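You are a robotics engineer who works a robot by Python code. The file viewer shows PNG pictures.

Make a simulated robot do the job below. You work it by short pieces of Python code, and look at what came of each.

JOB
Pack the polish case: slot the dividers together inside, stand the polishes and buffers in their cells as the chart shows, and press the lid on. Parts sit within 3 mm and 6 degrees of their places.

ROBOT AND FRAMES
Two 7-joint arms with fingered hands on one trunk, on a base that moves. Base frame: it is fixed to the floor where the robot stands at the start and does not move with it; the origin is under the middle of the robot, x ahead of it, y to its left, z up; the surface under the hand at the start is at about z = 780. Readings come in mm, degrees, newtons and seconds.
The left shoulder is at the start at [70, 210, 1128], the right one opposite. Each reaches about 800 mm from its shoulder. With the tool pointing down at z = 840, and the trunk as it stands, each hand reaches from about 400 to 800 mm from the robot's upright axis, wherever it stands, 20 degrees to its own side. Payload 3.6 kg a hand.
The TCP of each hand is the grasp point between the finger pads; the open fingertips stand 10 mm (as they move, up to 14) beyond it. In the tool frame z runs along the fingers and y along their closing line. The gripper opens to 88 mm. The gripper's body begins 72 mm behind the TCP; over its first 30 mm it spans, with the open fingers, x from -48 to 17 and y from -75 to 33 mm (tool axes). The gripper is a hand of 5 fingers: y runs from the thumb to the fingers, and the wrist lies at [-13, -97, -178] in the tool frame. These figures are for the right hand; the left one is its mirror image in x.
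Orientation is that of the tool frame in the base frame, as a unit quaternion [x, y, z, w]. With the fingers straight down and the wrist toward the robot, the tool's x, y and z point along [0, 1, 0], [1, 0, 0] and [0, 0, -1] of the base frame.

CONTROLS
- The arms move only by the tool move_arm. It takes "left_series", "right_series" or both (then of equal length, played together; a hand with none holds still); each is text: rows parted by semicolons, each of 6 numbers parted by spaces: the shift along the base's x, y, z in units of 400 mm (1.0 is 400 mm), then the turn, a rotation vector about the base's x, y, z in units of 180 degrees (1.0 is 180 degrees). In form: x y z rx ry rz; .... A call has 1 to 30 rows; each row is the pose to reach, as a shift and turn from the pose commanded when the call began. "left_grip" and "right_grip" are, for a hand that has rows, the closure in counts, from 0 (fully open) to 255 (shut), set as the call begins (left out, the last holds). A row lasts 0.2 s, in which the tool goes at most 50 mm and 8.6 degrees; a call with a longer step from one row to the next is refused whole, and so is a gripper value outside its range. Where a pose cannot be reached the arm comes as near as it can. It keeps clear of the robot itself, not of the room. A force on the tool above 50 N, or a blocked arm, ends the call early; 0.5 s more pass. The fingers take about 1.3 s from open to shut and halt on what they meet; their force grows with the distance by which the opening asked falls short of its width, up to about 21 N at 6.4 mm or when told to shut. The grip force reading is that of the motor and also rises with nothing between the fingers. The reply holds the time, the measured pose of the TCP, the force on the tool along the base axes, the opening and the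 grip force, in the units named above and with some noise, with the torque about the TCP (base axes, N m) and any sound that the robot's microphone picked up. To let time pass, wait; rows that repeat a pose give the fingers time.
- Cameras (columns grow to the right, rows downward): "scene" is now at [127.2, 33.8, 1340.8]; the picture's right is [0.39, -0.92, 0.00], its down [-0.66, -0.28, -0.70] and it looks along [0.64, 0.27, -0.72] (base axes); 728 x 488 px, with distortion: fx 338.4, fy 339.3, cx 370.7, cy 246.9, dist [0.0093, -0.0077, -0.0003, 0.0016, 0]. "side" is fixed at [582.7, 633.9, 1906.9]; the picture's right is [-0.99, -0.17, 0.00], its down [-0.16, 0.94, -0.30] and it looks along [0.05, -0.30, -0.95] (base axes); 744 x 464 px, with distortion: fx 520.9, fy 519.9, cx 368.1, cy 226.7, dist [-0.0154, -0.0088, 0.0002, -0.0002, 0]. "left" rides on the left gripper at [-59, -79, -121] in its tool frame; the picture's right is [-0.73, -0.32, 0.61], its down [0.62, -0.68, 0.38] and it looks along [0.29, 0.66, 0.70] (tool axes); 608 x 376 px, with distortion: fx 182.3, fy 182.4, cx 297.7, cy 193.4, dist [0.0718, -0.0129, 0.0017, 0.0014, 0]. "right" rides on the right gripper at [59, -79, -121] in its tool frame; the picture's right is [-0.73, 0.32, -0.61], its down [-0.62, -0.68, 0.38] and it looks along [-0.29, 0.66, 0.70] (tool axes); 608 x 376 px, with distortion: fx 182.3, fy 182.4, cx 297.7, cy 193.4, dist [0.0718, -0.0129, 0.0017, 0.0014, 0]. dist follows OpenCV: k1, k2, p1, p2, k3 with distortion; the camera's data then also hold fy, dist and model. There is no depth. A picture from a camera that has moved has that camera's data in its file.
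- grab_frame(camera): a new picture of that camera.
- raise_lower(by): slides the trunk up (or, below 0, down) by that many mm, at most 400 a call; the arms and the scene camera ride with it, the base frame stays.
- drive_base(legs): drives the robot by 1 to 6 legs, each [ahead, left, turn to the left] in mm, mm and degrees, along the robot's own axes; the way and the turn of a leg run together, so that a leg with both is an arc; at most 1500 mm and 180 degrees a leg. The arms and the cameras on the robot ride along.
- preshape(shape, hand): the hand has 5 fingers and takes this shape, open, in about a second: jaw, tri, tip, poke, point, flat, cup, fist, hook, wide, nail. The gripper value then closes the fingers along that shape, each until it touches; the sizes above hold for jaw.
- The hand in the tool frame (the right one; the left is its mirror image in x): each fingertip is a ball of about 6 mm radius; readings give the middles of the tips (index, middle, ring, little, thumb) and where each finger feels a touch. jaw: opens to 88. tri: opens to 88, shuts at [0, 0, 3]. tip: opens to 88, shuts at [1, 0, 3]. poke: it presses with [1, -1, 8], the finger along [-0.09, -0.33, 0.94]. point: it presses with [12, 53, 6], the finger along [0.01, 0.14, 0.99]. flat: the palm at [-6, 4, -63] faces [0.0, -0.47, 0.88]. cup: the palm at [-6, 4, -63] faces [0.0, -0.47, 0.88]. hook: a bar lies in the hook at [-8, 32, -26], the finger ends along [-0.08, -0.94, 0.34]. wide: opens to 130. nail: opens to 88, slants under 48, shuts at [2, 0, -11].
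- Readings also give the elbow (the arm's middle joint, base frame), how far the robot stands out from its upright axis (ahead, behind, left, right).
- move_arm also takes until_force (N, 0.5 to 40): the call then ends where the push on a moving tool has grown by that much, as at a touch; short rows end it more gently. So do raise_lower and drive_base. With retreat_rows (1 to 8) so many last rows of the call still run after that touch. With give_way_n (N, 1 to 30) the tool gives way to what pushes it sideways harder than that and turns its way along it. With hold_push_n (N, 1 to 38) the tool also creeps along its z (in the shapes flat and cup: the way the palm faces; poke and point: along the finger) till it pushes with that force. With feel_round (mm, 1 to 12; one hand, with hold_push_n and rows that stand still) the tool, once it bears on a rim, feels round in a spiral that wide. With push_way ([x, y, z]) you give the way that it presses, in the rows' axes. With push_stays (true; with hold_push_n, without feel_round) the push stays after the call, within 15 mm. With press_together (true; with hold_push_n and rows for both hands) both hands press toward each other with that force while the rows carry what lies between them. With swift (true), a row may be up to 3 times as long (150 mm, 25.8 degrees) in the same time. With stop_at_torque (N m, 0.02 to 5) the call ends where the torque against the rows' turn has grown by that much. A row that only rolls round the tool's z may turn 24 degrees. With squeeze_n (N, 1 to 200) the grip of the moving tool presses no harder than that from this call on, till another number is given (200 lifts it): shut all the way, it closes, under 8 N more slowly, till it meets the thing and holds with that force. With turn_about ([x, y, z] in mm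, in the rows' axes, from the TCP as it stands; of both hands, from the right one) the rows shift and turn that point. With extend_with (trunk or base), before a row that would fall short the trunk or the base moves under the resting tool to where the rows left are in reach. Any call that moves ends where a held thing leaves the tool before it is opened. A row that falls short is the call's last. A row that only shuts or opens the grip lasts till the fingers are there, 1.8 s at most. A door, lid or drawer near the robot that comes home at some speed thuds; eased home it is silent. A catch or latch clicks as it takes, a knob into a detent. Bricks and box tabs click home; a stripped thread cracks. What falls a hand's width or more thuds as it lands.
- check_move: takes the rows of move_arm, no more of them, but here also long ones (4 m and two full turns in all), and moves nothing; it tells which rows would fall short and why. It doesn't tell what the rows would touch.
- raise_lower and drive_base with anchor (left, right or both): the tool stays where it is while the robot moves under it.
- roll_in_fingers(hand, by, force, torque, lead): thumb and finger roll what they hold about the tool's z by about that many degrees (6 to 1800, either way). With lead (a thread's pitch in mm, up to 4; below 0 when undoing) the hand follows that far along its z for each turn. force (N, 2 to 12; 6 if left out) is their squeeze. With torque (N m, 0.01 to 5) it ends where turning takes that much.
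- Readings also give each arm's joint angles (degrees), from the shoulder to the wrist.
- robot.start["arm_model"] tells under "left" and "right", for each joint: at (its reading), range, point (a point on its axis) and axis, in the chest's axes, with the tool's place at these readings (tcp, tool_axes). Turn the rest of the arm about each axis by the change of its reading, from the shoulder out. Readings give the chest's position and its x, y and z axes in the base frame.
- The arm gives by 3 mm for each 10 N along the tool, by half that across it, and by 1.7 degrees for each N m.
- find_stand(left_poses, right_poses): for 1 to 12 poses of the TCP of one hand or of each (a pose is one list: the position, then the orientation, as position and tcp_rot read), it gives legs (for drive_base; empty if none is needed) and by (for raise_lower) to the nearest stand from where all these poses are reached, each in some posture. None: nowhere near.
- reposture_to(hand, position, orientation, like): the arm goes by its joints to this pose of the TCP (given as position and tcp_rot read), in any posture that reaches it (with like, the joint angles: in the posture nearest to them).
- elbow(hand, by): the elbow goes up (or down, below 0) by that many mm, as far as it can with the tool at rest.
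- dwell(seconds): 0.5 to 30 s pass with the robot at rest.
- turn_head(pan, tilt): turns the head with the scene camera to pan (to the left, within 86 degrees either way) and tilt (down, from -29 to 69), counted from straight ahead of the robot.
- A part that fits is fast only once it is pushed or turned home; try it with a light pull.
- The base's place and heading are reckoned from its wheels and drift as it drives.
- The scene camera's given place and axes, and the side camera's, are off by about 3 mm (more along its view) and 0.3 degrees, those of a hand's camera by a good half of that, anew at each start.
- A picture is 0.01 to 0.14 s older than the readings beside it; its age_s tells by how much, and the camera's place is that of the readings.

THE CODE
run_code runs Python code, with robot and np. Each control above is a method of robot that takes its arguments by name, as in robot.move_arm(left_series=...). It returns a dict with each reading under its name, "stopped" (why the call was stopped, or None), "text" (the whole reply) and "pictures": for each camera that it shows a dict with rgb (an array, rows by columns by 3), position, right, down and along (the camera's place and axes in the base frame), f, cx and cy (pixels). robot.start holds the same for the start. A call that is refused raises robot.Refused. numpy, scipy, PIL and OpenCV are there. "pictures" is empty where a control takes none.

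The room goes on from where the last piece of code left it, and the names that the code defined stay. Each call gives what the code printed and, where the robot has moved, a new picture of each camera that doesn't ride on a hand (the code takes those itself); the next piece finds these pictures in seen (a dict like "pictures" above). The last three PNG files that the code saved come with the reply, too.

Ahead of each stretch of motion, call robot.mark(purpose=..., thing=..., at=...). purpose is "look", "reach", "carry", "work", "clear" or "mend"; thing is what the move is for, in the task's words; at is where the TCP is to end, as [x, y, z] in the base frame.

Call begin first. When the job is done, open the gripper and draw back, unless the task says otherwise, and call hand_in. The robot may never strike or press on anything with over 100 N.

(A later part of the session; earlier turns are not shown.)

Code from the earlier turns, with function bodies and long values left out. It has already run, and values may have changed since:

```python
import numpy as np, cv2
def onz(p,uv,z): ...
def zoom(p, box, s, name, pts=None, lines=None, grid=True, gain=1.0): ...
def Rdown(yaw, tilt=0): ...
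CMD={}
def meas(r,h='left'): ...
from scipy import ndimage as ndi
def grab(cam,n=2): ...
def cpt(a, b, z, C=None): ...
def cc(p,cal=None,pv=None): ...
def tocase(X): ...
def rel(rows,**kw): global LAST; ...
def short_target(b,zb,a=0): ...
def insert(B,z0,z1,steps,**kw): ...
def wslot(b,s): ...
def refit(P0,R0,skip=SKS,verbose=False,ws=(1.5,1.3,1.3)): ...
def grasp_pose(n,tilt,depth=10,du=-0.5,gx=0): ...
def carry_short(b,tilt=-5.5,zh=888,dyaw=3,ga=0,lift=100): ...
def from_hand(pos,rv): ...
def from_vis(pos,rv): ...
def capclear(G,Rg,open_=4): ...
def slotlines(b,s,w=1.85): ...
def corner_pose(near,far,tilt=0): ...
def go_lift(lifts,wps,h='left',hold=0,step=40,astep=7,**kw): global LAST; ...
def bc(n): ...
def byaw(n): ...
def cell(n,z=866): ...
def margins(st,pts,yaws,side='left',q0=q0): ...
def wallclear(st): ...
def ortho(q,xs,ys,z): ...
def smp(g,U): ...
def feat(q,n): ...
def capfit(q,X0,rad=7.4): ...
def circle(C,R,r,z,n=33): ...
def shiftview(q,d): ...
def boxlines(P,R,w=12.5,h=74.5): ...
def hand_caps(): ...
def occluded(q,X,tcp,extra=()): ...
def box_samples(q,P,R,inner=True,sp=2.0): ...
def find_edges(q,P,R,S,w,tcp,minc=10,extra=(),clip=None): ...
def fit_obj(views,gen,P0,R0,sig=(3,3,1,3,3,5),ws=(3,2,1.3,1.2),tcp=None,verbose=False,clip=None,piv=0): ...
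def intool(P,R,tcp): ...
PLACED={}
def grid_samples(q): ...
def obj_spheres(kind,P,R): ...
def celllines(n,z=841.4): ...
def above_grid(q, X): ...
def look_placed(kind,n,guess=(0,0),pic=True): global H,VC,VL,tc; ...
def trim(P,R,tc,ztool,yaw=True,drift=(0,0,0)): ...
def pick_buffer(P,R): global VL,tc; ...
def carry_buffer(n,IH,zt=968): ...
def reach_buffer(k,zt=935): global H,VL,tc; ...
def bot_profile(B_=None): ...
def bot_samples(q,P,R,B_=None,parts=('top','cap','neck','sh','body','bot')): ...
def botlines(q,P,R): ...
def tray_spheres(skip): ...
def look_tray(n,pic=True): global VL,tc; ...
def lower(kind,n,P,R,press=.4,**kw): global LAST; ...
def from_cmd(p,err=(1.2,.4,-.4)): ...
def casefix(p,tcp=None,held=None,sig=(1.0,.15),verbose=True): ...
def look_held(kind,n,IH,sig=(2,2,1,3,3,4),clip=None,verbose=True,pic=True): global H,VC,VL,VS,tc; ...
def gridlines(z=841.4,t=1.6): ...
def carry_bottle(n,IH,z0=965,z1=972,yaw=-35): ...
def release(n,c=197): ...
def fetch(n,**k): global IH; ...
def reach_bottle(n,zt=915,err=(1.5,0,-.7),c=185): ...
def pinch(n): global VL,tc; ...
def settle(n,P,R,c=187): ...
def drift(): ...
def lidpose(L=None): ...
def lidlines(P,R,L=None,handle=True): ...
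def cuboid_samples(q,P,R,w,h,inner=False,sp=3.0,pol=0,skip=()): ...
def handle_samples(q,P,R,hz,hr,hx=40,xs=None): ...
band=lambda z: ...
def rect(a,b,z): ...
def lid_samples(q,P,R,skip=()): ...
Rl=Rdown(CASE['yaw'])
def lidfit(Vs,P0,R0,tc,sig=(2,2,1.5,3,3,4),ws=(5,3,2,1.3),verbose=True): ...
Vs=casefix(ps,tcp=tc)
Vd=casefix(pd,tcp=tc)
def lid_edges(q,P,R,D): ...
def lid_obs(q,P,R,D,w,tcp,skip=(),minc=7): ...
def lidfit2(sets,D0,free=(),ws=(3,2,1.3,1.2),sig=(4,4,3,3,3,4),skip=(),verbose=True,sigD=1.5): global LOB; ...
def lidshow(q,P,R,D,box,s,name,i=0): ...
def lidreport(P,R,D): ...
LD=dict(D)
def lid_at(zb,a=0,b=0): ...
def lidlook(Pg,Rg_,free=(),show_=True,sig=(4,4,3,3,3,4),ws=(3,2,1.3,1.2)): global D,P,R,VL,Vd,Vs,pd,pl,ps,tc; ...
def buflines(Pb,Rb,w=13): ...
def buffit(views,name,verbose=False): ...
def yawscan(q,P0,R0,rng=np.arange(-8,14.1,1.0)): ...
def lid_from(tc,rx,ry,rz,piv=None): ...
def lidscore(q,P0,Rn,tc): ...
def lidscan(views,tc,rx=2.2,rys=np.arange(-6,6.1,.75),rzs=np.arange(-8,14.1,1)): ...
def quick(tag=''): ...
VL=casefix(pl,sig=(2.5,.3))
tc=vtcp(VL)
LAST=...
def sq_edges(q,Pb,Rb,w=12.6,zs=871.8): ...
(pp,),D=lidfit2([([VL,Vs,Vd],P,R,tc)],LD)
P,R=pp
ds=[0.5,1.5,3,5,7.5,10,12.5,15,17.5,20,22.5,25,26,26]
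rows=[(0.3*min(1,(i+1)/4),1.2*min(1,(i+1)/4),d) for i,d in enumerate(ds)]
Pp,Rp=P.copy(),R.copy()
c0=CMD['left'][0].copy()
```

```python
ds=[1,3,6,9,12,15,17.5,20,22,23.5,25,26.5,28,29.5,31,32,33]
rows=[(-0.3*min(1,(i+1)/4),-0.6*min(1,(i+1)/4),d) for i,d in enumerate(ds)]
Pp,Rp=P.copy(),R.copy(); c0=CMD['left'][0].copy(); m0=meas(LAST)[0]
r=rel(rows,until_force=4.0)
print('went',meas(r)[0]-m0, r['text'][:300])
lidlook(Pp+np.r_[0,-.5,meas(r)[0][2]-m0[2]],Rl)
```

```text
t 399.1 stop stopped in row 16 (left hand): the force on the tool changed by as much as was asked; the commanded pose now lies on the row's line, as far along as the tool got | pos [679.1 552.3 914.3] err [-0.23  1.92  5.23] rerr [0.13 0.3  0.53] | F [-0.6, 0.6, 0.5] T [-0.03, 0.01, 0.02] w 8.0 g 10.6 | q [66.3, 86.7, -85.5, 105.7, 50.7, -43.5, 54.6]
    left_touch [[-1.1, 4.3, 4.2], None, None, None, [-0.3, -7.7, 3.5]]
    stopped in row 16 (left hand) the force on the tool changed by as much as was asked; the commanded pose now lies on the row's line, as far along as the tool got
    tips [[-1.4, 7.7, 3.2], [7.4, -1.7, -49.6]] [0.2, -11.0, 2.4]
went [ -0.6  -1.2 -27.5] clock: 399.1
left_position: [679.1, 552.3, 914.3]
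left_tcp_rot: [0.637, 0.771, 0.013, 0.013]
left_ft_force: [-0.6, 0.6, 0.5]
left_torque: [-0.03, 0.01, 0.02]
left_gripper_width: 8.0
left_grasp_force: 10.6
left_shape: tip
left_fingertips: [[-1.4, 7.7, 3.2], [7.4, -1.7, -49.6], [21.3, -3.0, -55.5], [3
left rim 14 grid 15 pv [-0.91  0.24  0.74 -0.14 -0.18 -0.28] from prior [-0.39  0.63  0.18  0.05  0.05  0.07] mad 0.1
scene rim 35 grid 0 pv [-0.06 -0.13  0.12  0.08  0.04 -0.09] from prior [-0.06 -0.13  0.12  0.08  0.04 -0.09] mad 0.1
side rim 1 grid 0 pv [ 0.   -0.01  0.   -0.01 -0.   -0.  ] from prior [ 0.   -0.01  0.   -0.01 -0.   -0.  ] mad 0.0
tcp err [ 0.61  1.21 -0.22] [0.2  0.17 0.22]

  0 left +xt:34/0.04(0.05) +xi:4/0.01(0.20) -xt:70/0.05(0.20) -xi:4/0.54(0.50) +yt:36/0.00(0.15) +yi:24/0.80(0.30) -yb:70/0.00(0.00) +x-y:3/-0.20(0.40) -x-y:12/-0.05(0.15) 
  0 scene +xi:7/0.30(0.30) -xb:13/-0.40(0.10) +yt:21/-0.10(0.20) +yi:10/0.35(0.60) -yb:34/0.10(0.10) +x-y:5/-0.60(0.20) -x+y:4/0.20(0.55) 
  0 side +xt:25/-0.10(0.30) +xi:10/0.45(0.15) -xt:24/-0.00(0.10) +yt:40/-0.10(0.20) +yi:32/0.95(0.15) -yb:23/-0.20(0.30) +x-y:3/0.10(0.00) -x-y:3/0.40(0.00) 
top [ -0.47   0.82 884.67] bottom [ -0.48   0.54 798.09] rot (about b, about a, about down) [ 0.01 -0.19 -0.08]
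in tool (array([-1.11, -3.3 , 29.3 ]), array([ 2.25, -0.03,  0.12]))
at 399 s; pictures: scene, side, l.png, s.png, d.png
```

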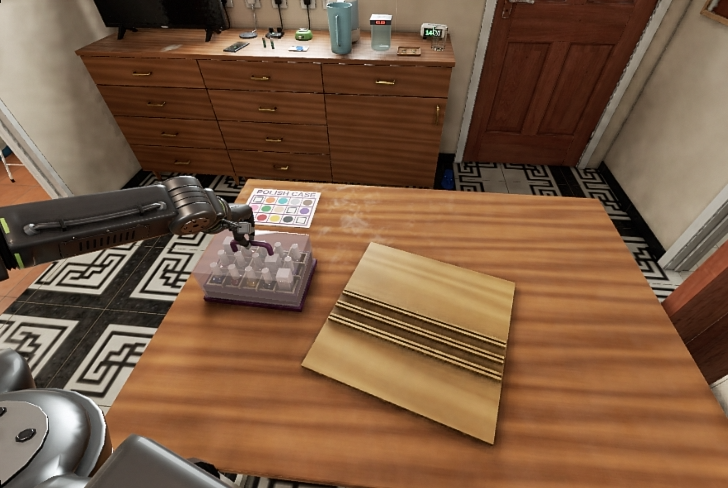

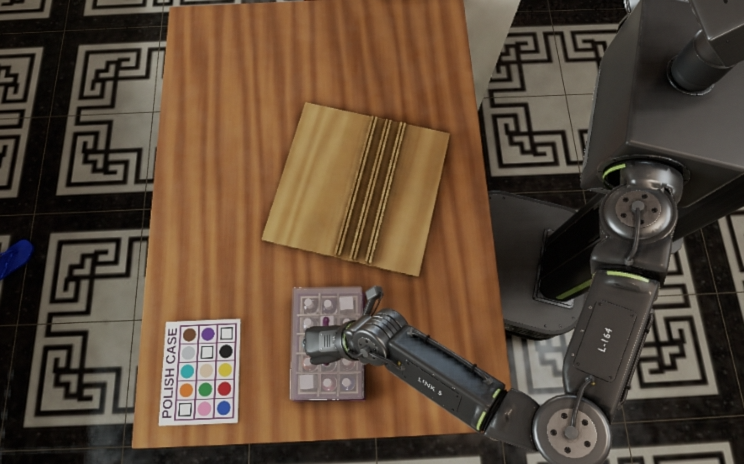

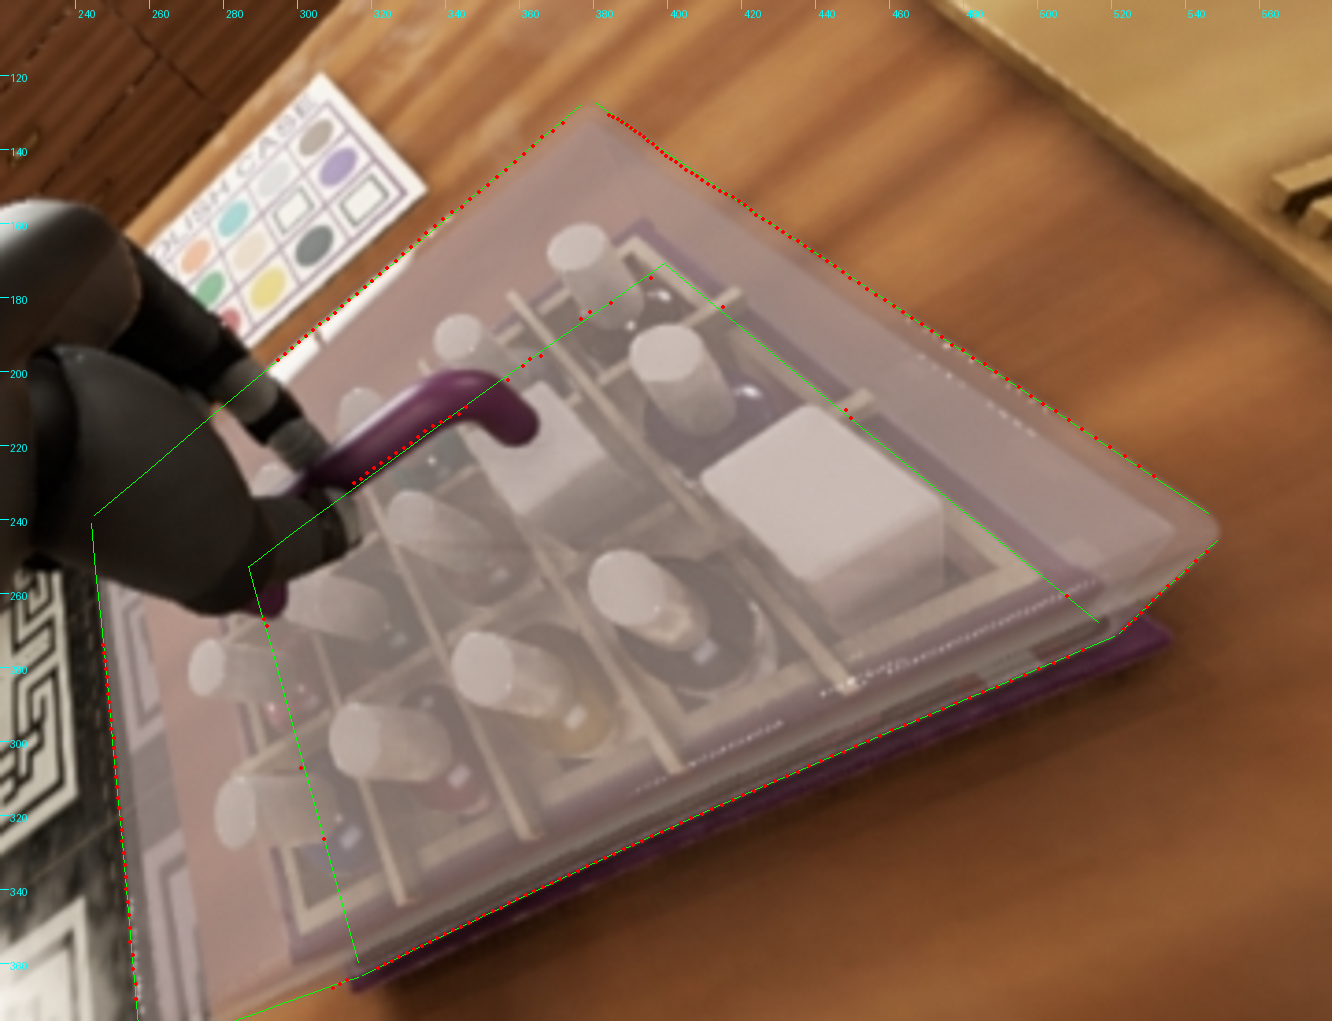

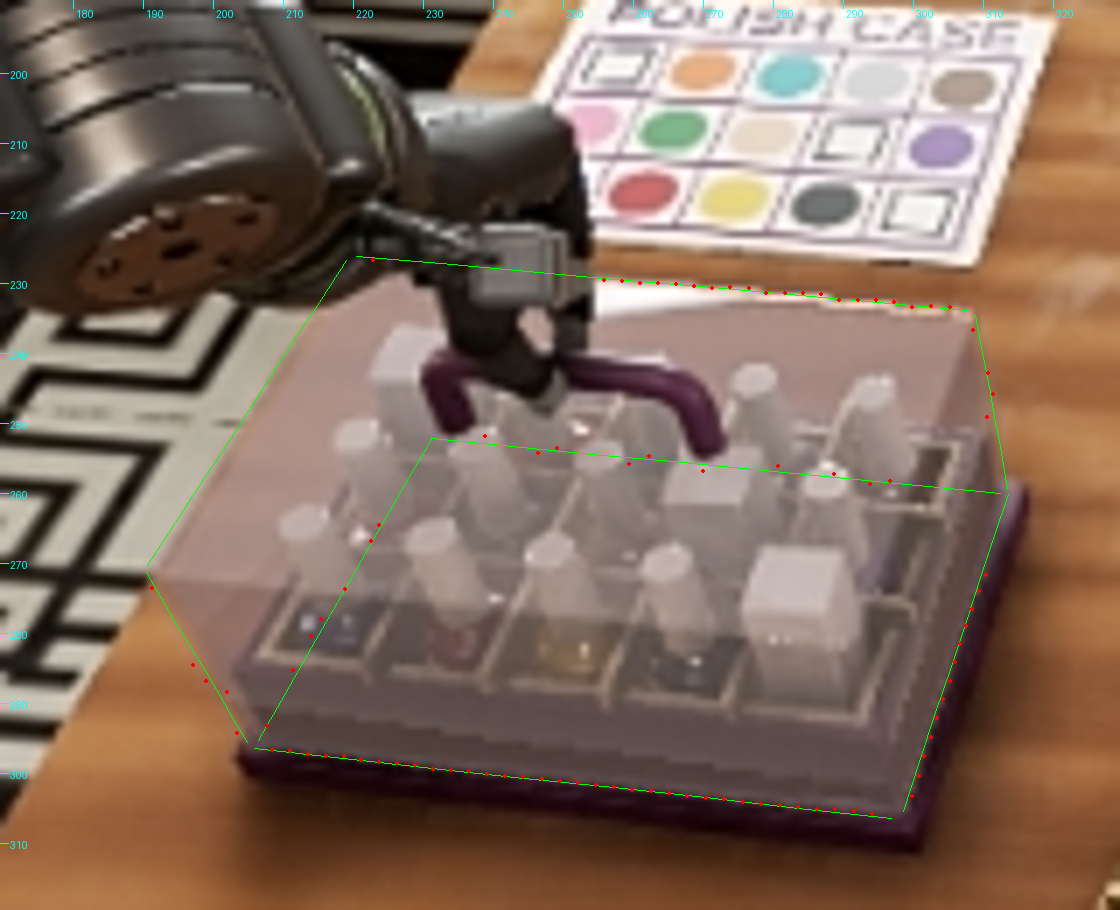

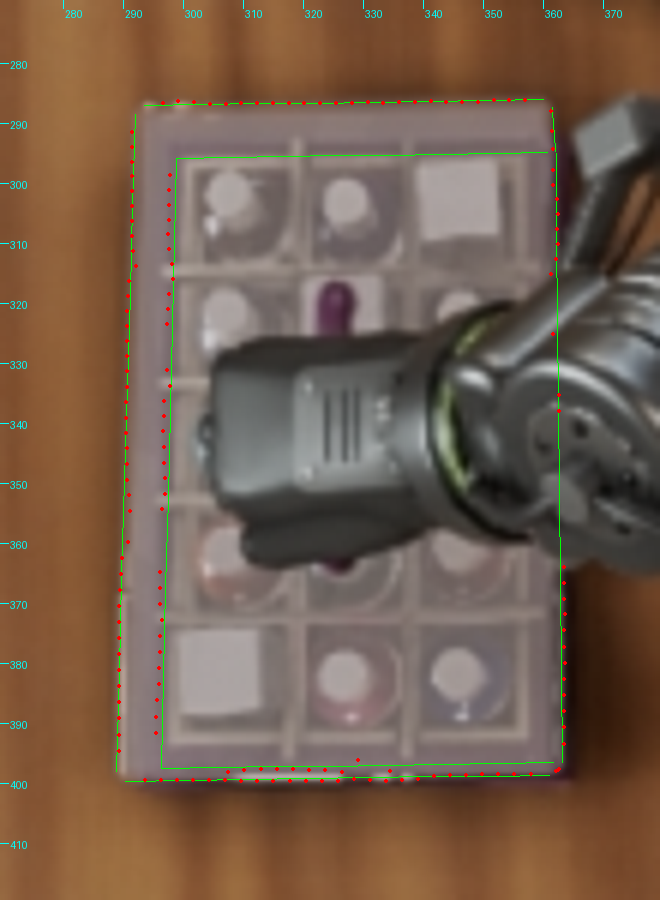

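```python
P_before=P.copy(); img_before=(VL,Vs,Vd)
robot.mark(purpose='work',thing='lid',at=[float(x) for x in np.r_[CMD['left'][0][:2],892]])
ds=[0,0,1.5,5,9,12.5,15.5,17.5,19,20.5,22,23.5,25]
rows=[(-0.8*min(1,i/6),0,d) for i,d in enumerate(ds)]
r=rel(rows,left_grip=178,until_force=4.0)
print(r['left_touch'],r['left_fingertips'])
pl=grab('left',2); zoom(cc(pl),(200,120,440,320),5,'l.png')
```

```text
t 403.0 stop stopped in row 13 (left hand): the force on the tool changed by as much as was asked; the commanded pose now lies on the row's line, as far along as the tool got | pos [677.3 552.3 894.9] err [-1.24  2.07  5.6 ] rerr [0.29 0.32 0.54] | F [0.1, -1.4, 2.4] T [0.03, 0.03, 0.01] w 28.1 g 0.1 | q [64.1, 85.6, -86.5, 104.3, 47.6, -41.1, 57.3]
    left_touch [None, [7.7, 2.1, -20.2], None, None, None]
    stopped in row 13 (left hand) the force on the tool changed by as much as was asked; the commanded pose now lies on the row's line, as far along as the tool got
    tips [[0.2, 19.6, 2.6], [7.9, -3.2, -40.6]] [0.3, -20.0, 1.8]
[None, [7.7, 2.1, -20.2], None, None, None] [[0.2, 19.6, 2.6], [7.9, -3.2, -40.6], [21.2, -4.7, -47.0], [29.9, -7.3, -52.8], [0.3, -20.0, 1.8]]
at 403 s; pictures: scene, side, l.png
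```

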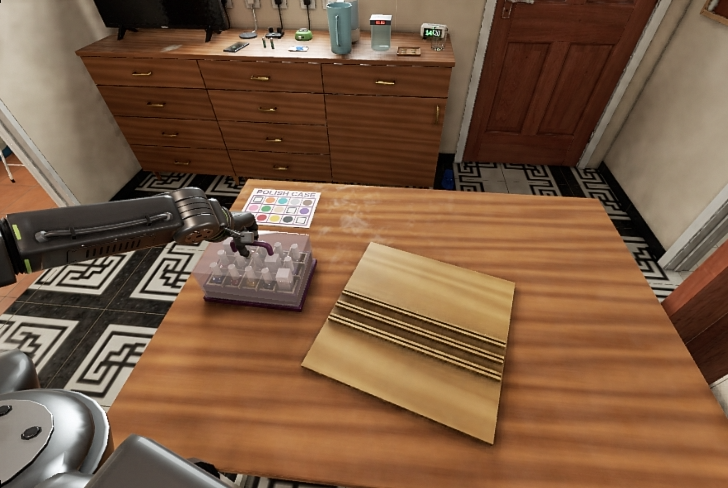

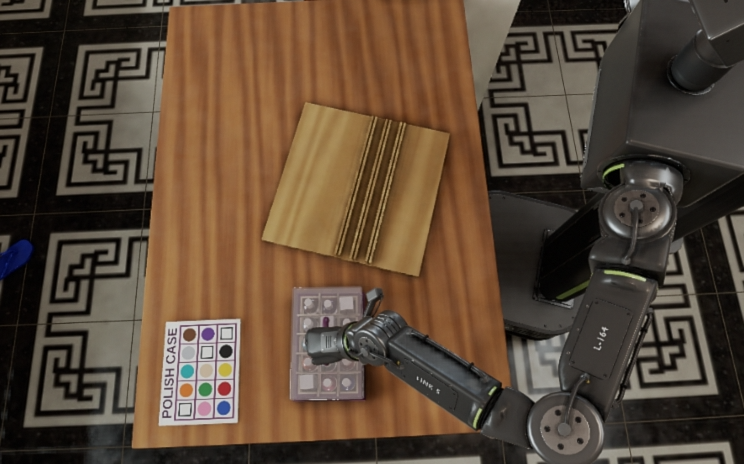

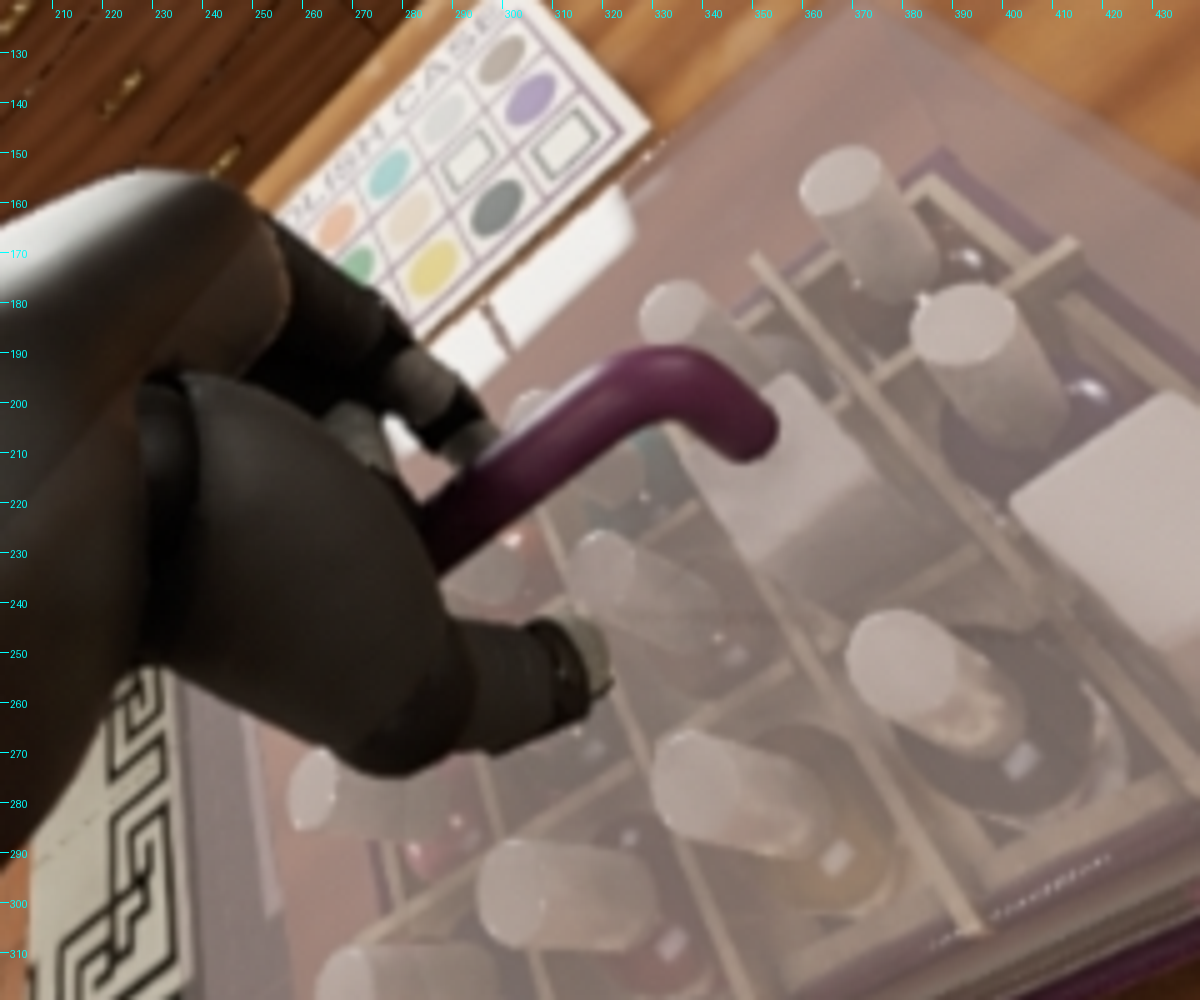

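```python
m0=meas(LAST)[0]
r=robot.move_arm(left_series=';'.join(['0 0 0 0 0 0']*10),hold_push_n=25,push_way=[0,0,-1]); LAST=r
print(r['text'])
print('went',meas(r)[0]-m0)
CMD['left']=(meas(r)[0]-[0,2,0],CMD['left'][1])
ps=grab('scene',3); pd=grab('side',3)
zoom(cc(ps),(170,190,330,320),7,'s.png')
zoom(img_before[1],(170,190,330,320),7,'s0.png')
```

```text
clock: 405.4
left_position: [679.1, 551.4, 892.7]
left_tcp_rot: [0.636, 0.771, 0.017, 0.015]
left_ft_force: [2.2, 2.2, 22.3]
left_mean force: [1.5, 1.72, 20.38]
left_torque: [0.14, 0.11, -0.03]
left_gripper_width: 28.1
left_grasp_force: 0.0
left_shape: tip
left_fingertips: [[0.2, 19.6, 2.6], [8.5, -3.5, -42.5], [21.2, -4.7, -47.0], [29.9, -7.3, -52.8], [0.3, -20.0, 1.8]]
left_touch: [-, [8.2, 1.1, -21.5], -, -, -]
left_joint angles: [63.6, 84.9, -86.4, 103.5, 46.7, -40.5, 57.9]
left_elbow: [318.6, 636.0, 1172.8]
right_position: [568.6, -287.3, 1131.4]
right_tcp_rot: [0.74, 0.673, 0.001, 0.0]
right_ft_force: [0.2, -0.3, 0.2]
right_mean force: [-0.34, 0.09, -0.02]
right_torque: [-0.02, 0.01, 0.0]
right_gripper_width: 87.8
right_grasp_force: 0.0
right_shape: jaw
right_fingertips: [[4.7, 49.7, 1.3], [-9.2, 49.6, 2.9], [-22.7, 50.2, -0.3], [-35.7, 47.3, -16.6], [0.0, -50.6, 0.9]]
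right_joint angles: [139.3, 86.6, -119.4, 117.7, -97.5, 74.6, -148.0]
right_elbow: [212.2, -388.3, 1223.8]
left joints allow a turn about the tool's z of: [10.0, -50.0]
trunk travel left (down, up): [-735.0, 205.0]
robot x, y, heading: [147.3, 137.1, -5.2]
stands out: [528.0, 267.0, 570.0, 582.0]
chest position: [148.9, 134.5, 1199.0]
chest axes: [[0.9956, -0.094, 0.0005], [0.094, 0.9956, 0.0019], [-0.0007, -0.0018, 1.0]]
head pan, tilt: [23.1, 45.6]
heard: snap
went [ 1.8 -0.9 -2.2]
at 405 s; pictures: scene, side, s.png, s0.png
```

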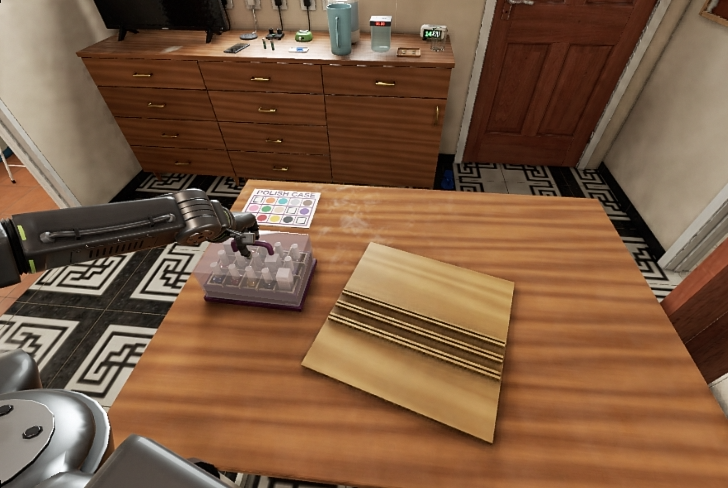

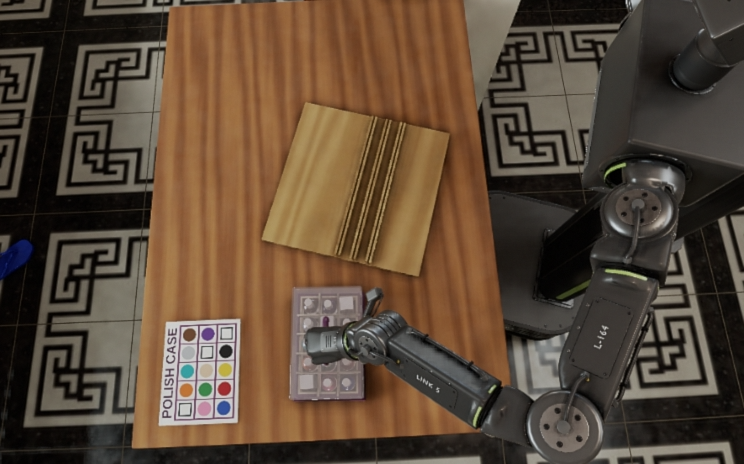

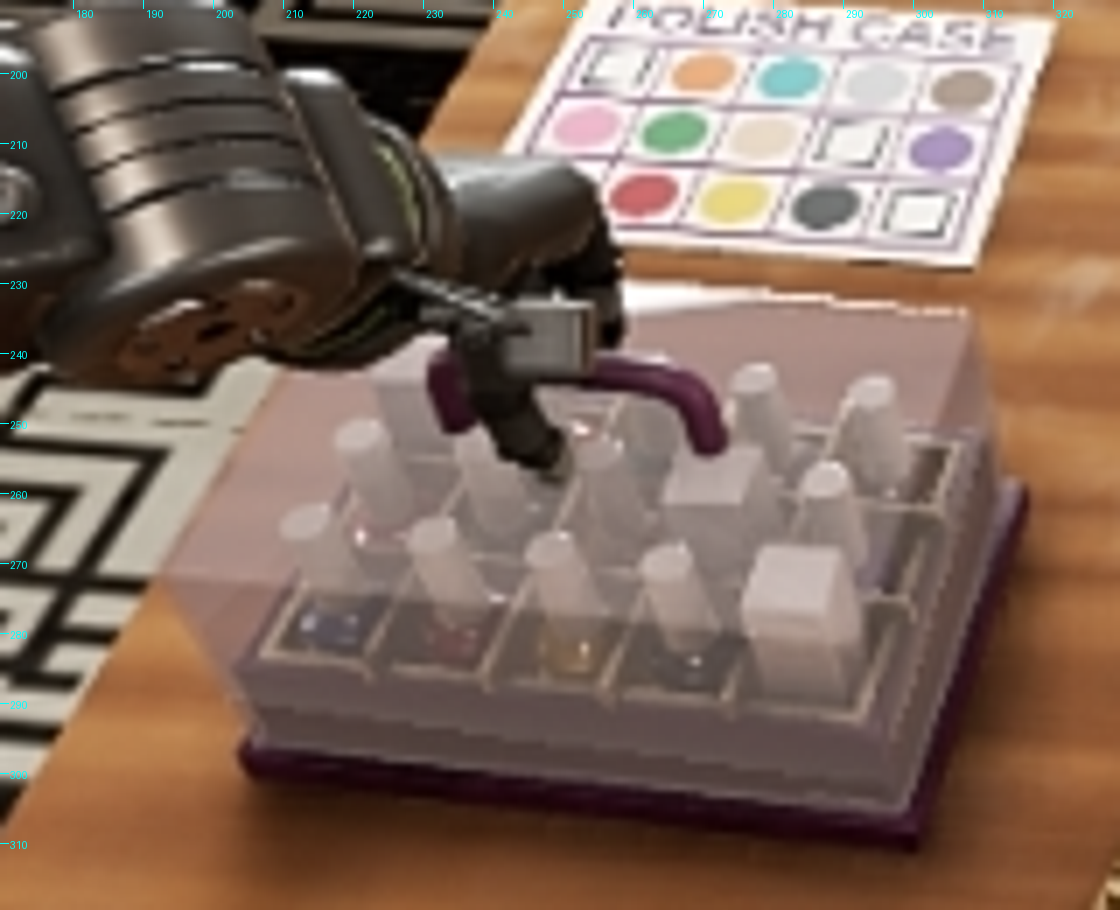

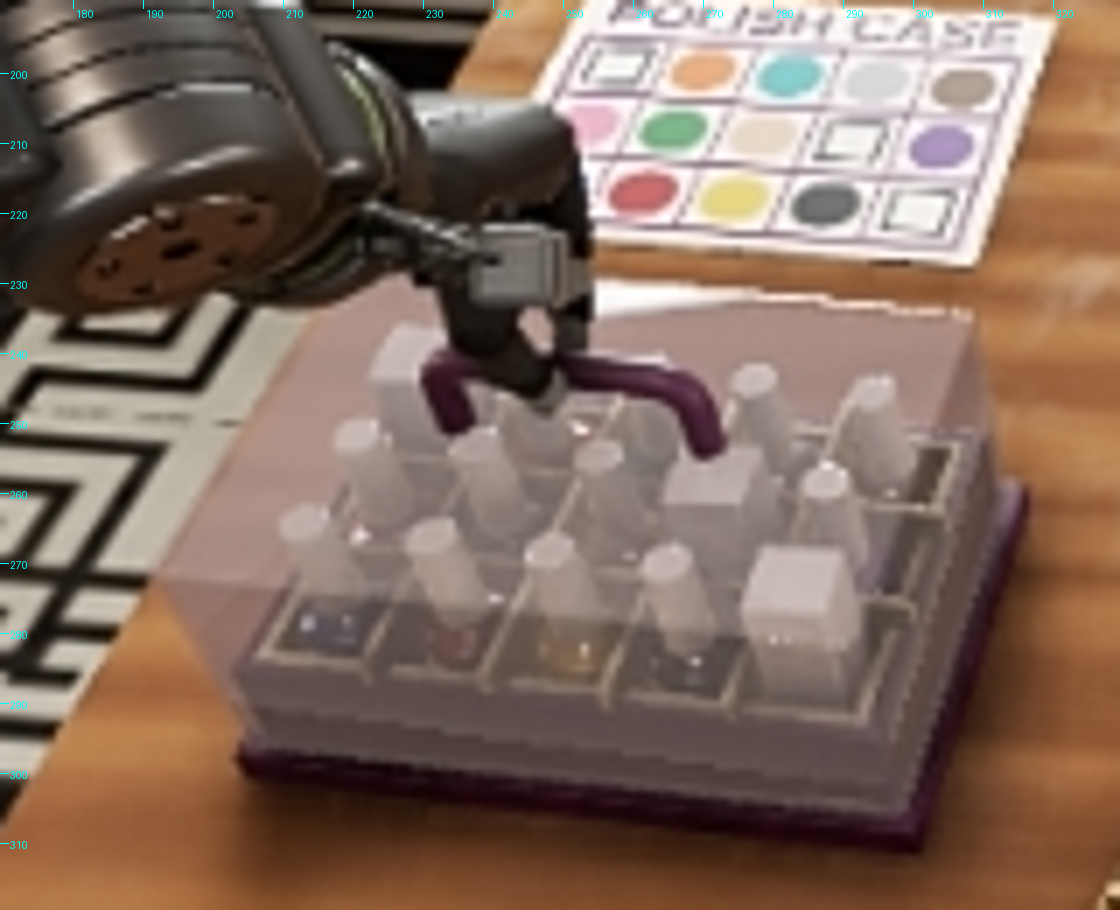

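```python
p0,R0=CMD['left']
Tend=np.array([520,610,1040.])
robot.mark(purpose='clear',thing='lid',at=[float(x) for x in Tend])
wps=[(p0+[0,0,95],R0,35),(Tend,Rdown(22))]
r=go_lift([6,16,32],wps,left_grip=0,hold=1)
print(r['text'][-420:])
ps=grab('scene',4); pd=grab('side',4); pl=grab('left',2)
tc=meas(r)
Vs=casefix(ps,tcp=tc); Vd=casefix(pd,tcp=tc)
(pp,),D=lidfit2([([Vs,Vd],cpt(0,0,884),Rl,tc)],LD); P,R=pp; lidreport(P,R,D)
zoom(Vs,(180,180,330,320),7,'s.png'); zoom(Vd,(150,275,380,435),6,'d.png')
```

```text
t 408.2 stop None | pos [ 519.8  612.3 1029.3] err [ -0.2   2.3 -10.7] rerr [-0.06  0.32  0.17] | F [0.0, -0.5, -0.1] T [0.01, 0.0, -0.02] w 77.3 g 0.1 | q [74.5, 121.4, -80.1, 128.9, 68.6, -53.9, 45.4]
8, -119.7, 118.0, -98.0, 74.1, -147.9]
right_elbow: [211.6, -386.0, 1228.3]
left joints allow a turn about the tool's z of: [90.0, -40.0]
trunk travel left (down, up): [-735.0, 205.0]
robot x, y, heading: [147.3, 137.1, -5.2]
stands out: [522.0, 267.0, 565.0, 580.0]
chest position: [151.5, 134.1, 1203.0]
chest axes: [[0.9956, -0.0939, -0.001], [0.0939, 0.9956, -0.0001], [0.001, 0.0, 1.0]]
head pan, tilt: [23.1, 45.6]
scene rim 46 grid 0 pv [-0.08 -0.15  0.15  0.07  0.03 -0.08] from prior [-0.08 -0.15  0.15  0.07  0.03 -0.08] mad 0.1
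side rim 1 grid 0 pv [ 0.   -0.01  0.   -0.01 -0.   -0.  ] from prior [ 0.   -0.01  0.   -0.01 -0.   -0.  ] mad 0.0

  0 scene +xt:4/0.22(0.75) +xi:10/0.09(0.20) -xb:14/-0.40(0.10) +yt:32/0.10(0.20) +yi:14/0.24(0.45) -yb:34/-0.05(0.10) +x-y:7/-0.59(0.20) -x+y:5/0.19(0.50) 
  0 side +xt:25/-0.01(0.10) +xi:10/0.04(0.40) -xt:24/0.00(0.10) +yt:41/-0.02(0.19) +yi:37/0.60(0.20) -yb:38/-0.39(0.20) +x-y:3/-0.09(0.00) -x-y:3/-0.10(0.01) 
top [ -0.32   0.24 884.36] bottom [  0.3   -0.07 797.79] rot (about b, about a, about down) [-0.41 -0.21 -0.41]
at 414 s; pictures: scene, side, s.png, d.png
```

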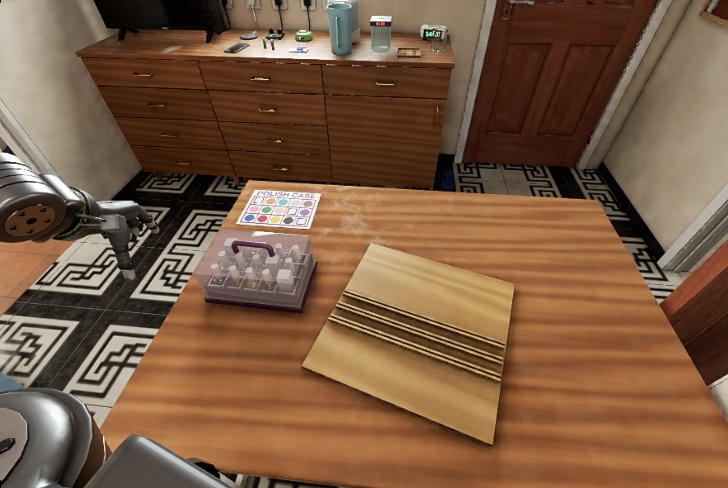

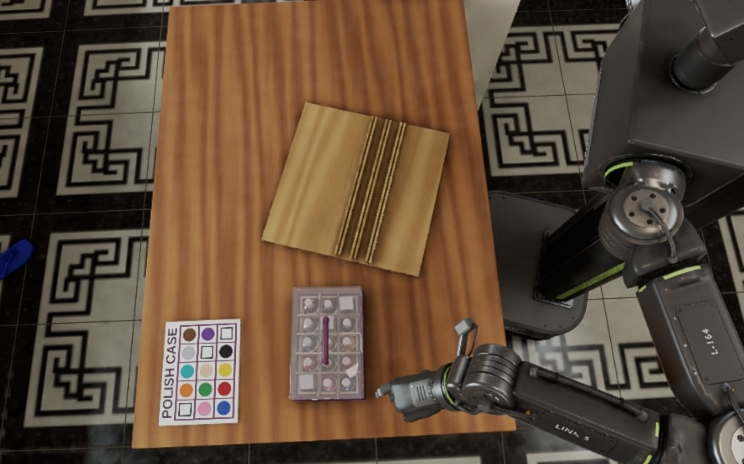

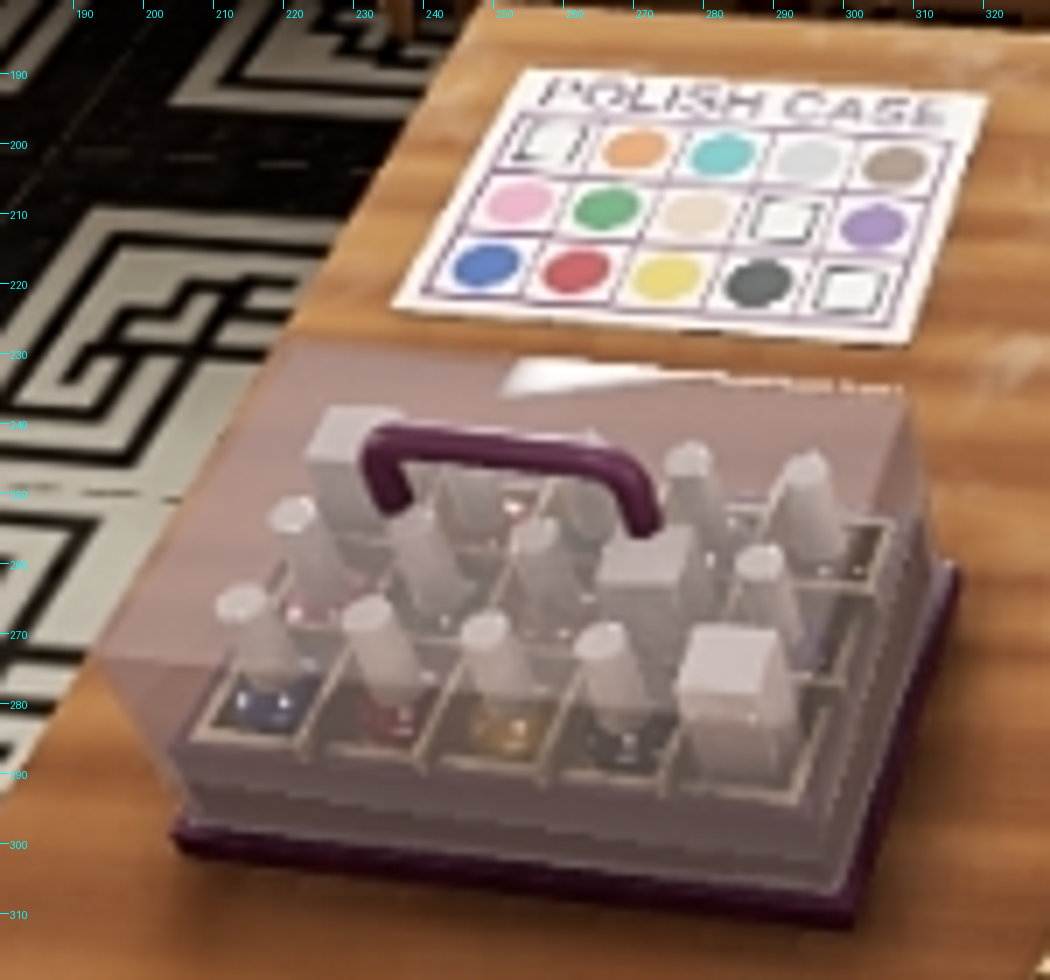

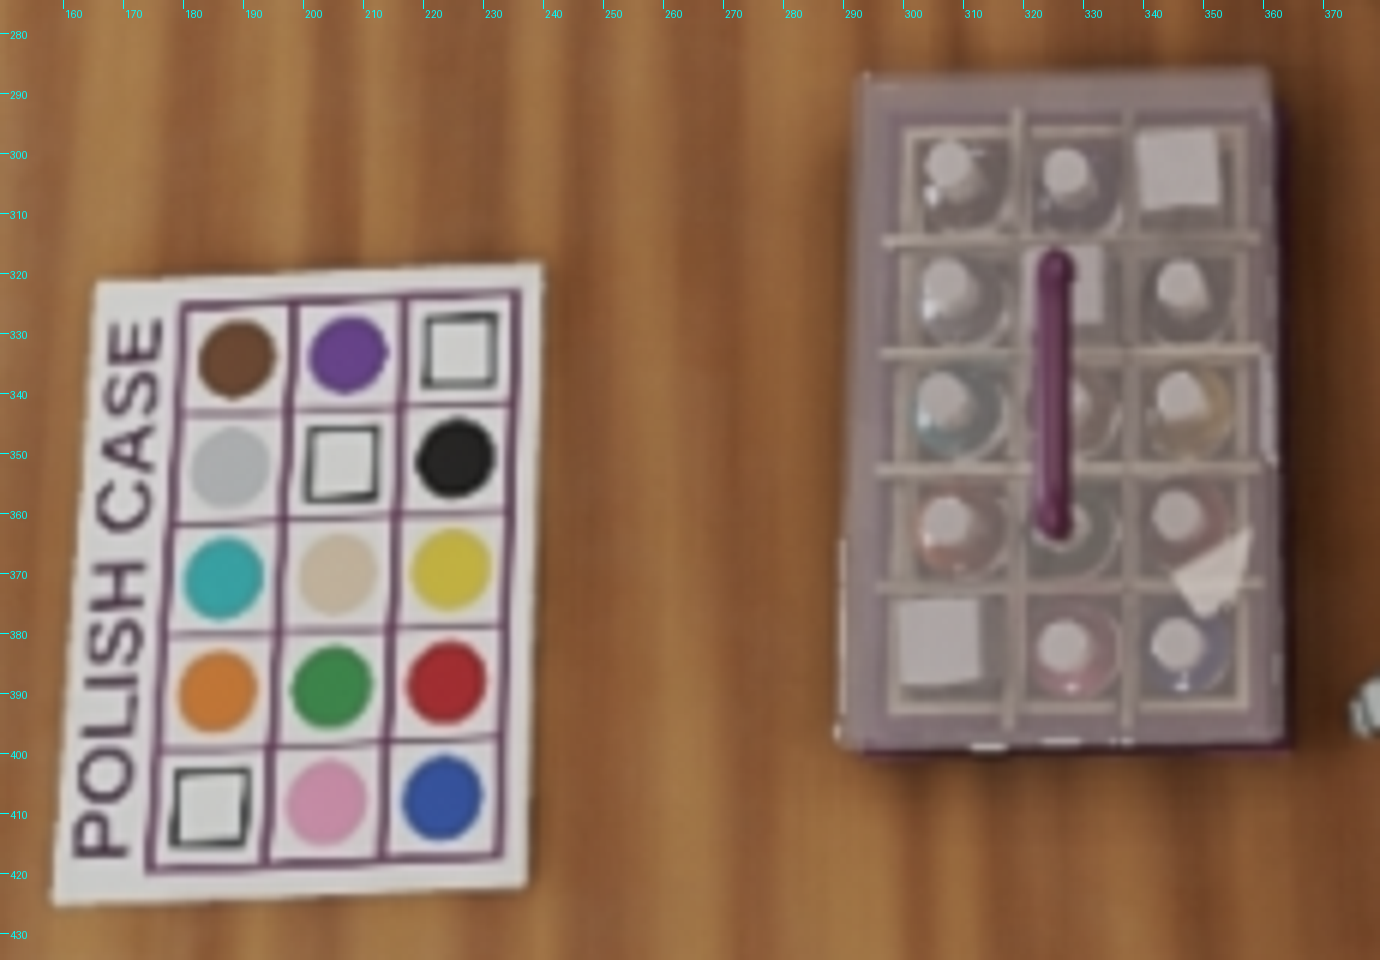

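```python
pd2=grab('side',4); ps2=grab('scene',4)
dd=np.abs(ndi.gaussian_filter(pd2['rgb'].astype(float).mean(2)-pd['rgb'].astype(float).mean(2),1))
print('side diff in case',dd[280:405,285:370].max().round(1),'elsewhere',np.unravel_index(dd.argmax(),dd.shape),dd.max().round(1))
Vd=cc(pd2); Vs=casefix(ps2,tcp=tc)
for nme,(k,Pb,Rb) in PLACED.items():
    c=tocase(Pb)[0]; cell=np.round(c[:2]/38)*38
    if k=='buf': buffit([Vd,Vs],nme); continue
    th=np.linspace(0,2*np.pi,20,endpoint=False)
    gen=lambda q,P_,R_:[(np.array([7.2*np.cos(t),7.2*np.sin(t),0]),np.array([-np.sin(t),np.cos(t),0]),np.array([np.cos(t),np.sin(t),0]),1,'c') for t in th]
    Pn,Rn=fit_obj([Vd,Vs],gen,Pb,Rb,sig=(1.5,1.5,.2,.1,.1,.1),ws=(1.3,1.2),tcp=tc)
    print(nme,'cell',cell,'off was',(c[:2]-cell).round(1),'now',(tocase(Pn)[0][:2]-cell).round(1))
L=[]
for nme,(k,Pb,Rb) in PLACED.items():
    c=tocase(Pb)[0]; a,b=np.round(c[:2]/38)*38
    L.append([cpt(a+12.6*x,b+12.6*y,871.8) for x,y in((-1,-1),(1,-1),(1,1),(-1,1),(-1,-1))] if k=='buf' else [cpt(a+7.2*np.cos(t),b+7.2*np.sin(t),873.8) for t in np.linspace(0,2*np.pi,13)])
zoom(Vd,(280,280,375,410),8,'d.png',lines=L)
```

```text
side diff in case 0.7 elsewhere (np.int64(436), np.int64(742)) 3.4
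scene rim 46 grid 0 pv [-0.08 -0.15  0.15  0.07  0.03 -0.08] from prior [-0.08 -0.15  0.15  0.07  0.03 -0.08] mad 0.11
sqC was [ 38.76  74.63 871.87] [ 0.    0.01 -0.48] now [ 37.96  74.97 871.75] [ 0.01 -0.   -1.72]
sqB was [  0.54 -37.44 871.84] [0.02 0.02 0.02] now [ -0.2  -37.41 871.75] [0.02 0.02 0.35]
sqA was [-39.08 -75.82 871.8 ] [ 0.01 -0.    0.62] now [-38.41 -76.12 871.71] [ 0.01 -0.   -1.32]
brown cell [ 38. -76.] off was [ 0.1 -1.9] now [ 0.4 -1.6]
gray cell [ 38. -38.] off was [-0.3 -0.8] now [ 0.4 -0.8]
teal cell [38. -0.] off was [ 0.7 -1.4] now [ 0.7 -1.6]
orange cell [38. 38.] off was [-1.6 -0.3] now [-1.2 -0.1]
purple cell [ -0. -76.] off was [-0.7  1.1] now [-0.7  1.3]
beige cell [ 0. -0.] off was [ 0.7 -1. ] now [ 0.1 -2.2]
green cell [ 0. 38.] off was [0.4 0.7] now [ 0.  -0.8]
pink cell [-0. 76.] off was [-1.1  1.1] now [-1.1  0.4]
black cell [-38. -38.] off was [-0.9  0.6] now [-0.4  0.9]
yellow cell [-38.  -0.] off was [-0.4 -0.6] now [-0.5 -1.1]
red cell [-38.  38.] off was [ 0.2 -1.4] now [ 0.6 -1.6]
blue cell [-38.  76.] off was [0.3 0.8] now [0.4 0.1]
at 420 s; pictures: d.png
```

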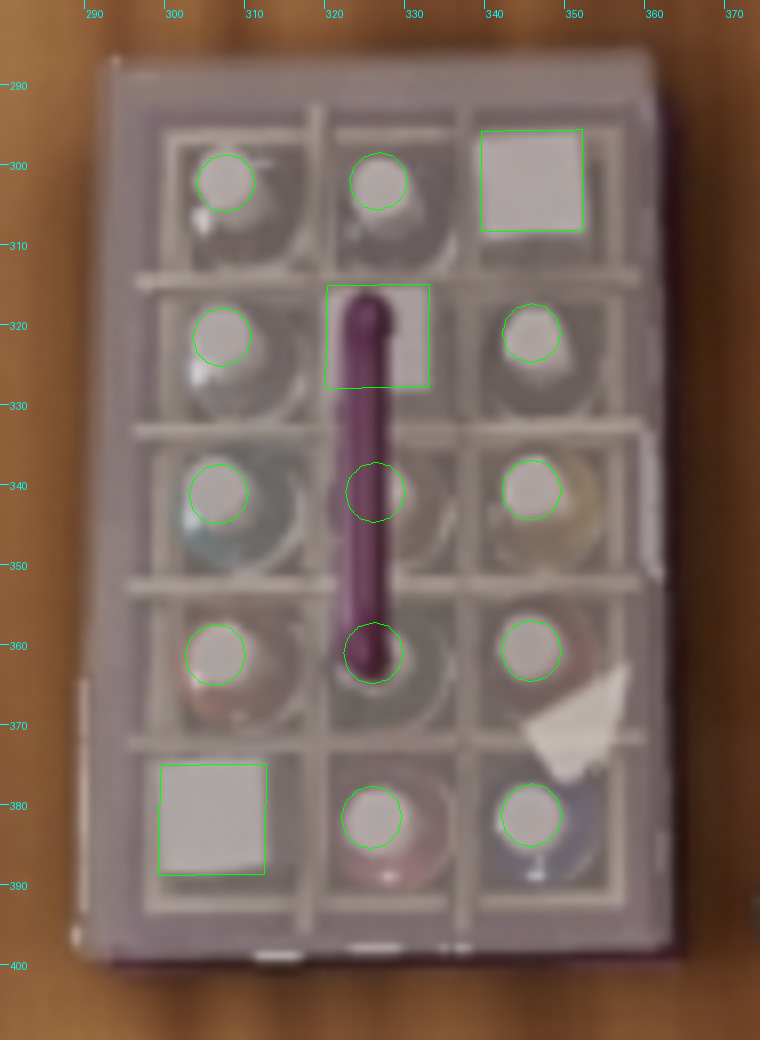

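```python
r=robot.dwell(seconds=0.5)
for k in ('clock','left_position','left_gripper_width','left_mean force','left_joint angles','right_position','right_gripper_width','right_mean force','chest position'): print(k,r.get(k), LAST.get(k))
print([l for l in r['text'].split('\n') if 'heard' in l or 'touch' in l])
```

```text
clock 422.8 408.2
left_position [519.9, 612.4, 1029.2] [519.8, 612.3, 1029.3]
left_gripper_width 77.3 77.3
left_mean force [0.05, -0.16, 0.12] None
left_joint angles [74.5, 121.3, -80.1, 128.9, 68.6, -53.9, 45.4] [74.5, 121.4, -80.1, 128.9, 68.6, -53.9, 45.4]
right_position [569.0, -284.7, 1131.3] [569.0, -284.6, 1131.4]
right_gripper_width 87.8 87.8
right_mean force [0.27, 0.15, 0.47] None
chest position [151.4, 134.1, 1203.0] [151.5, 134.1, 1203.0]
[]
at 423 s; pictures: scene, side
```

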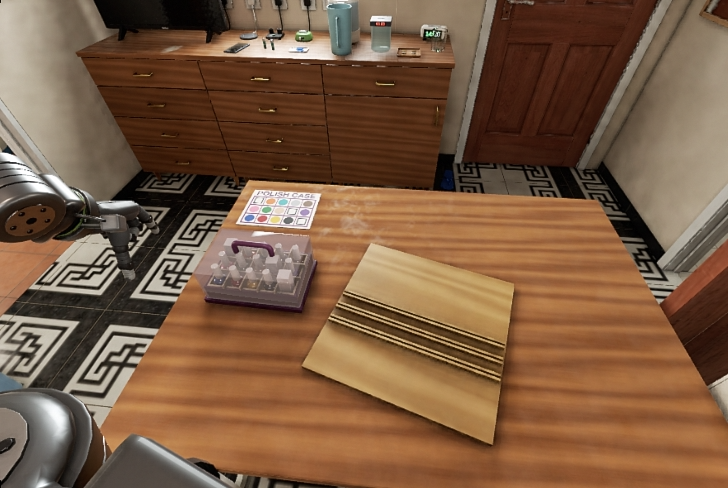

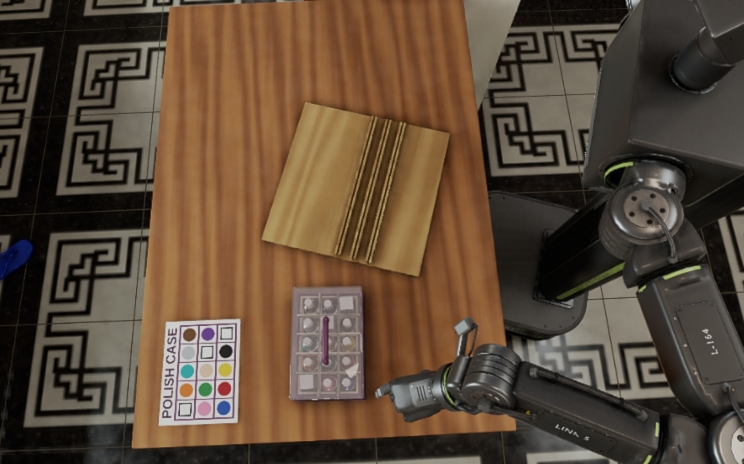

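Request:
hand_in()

```text
Handed in.
```

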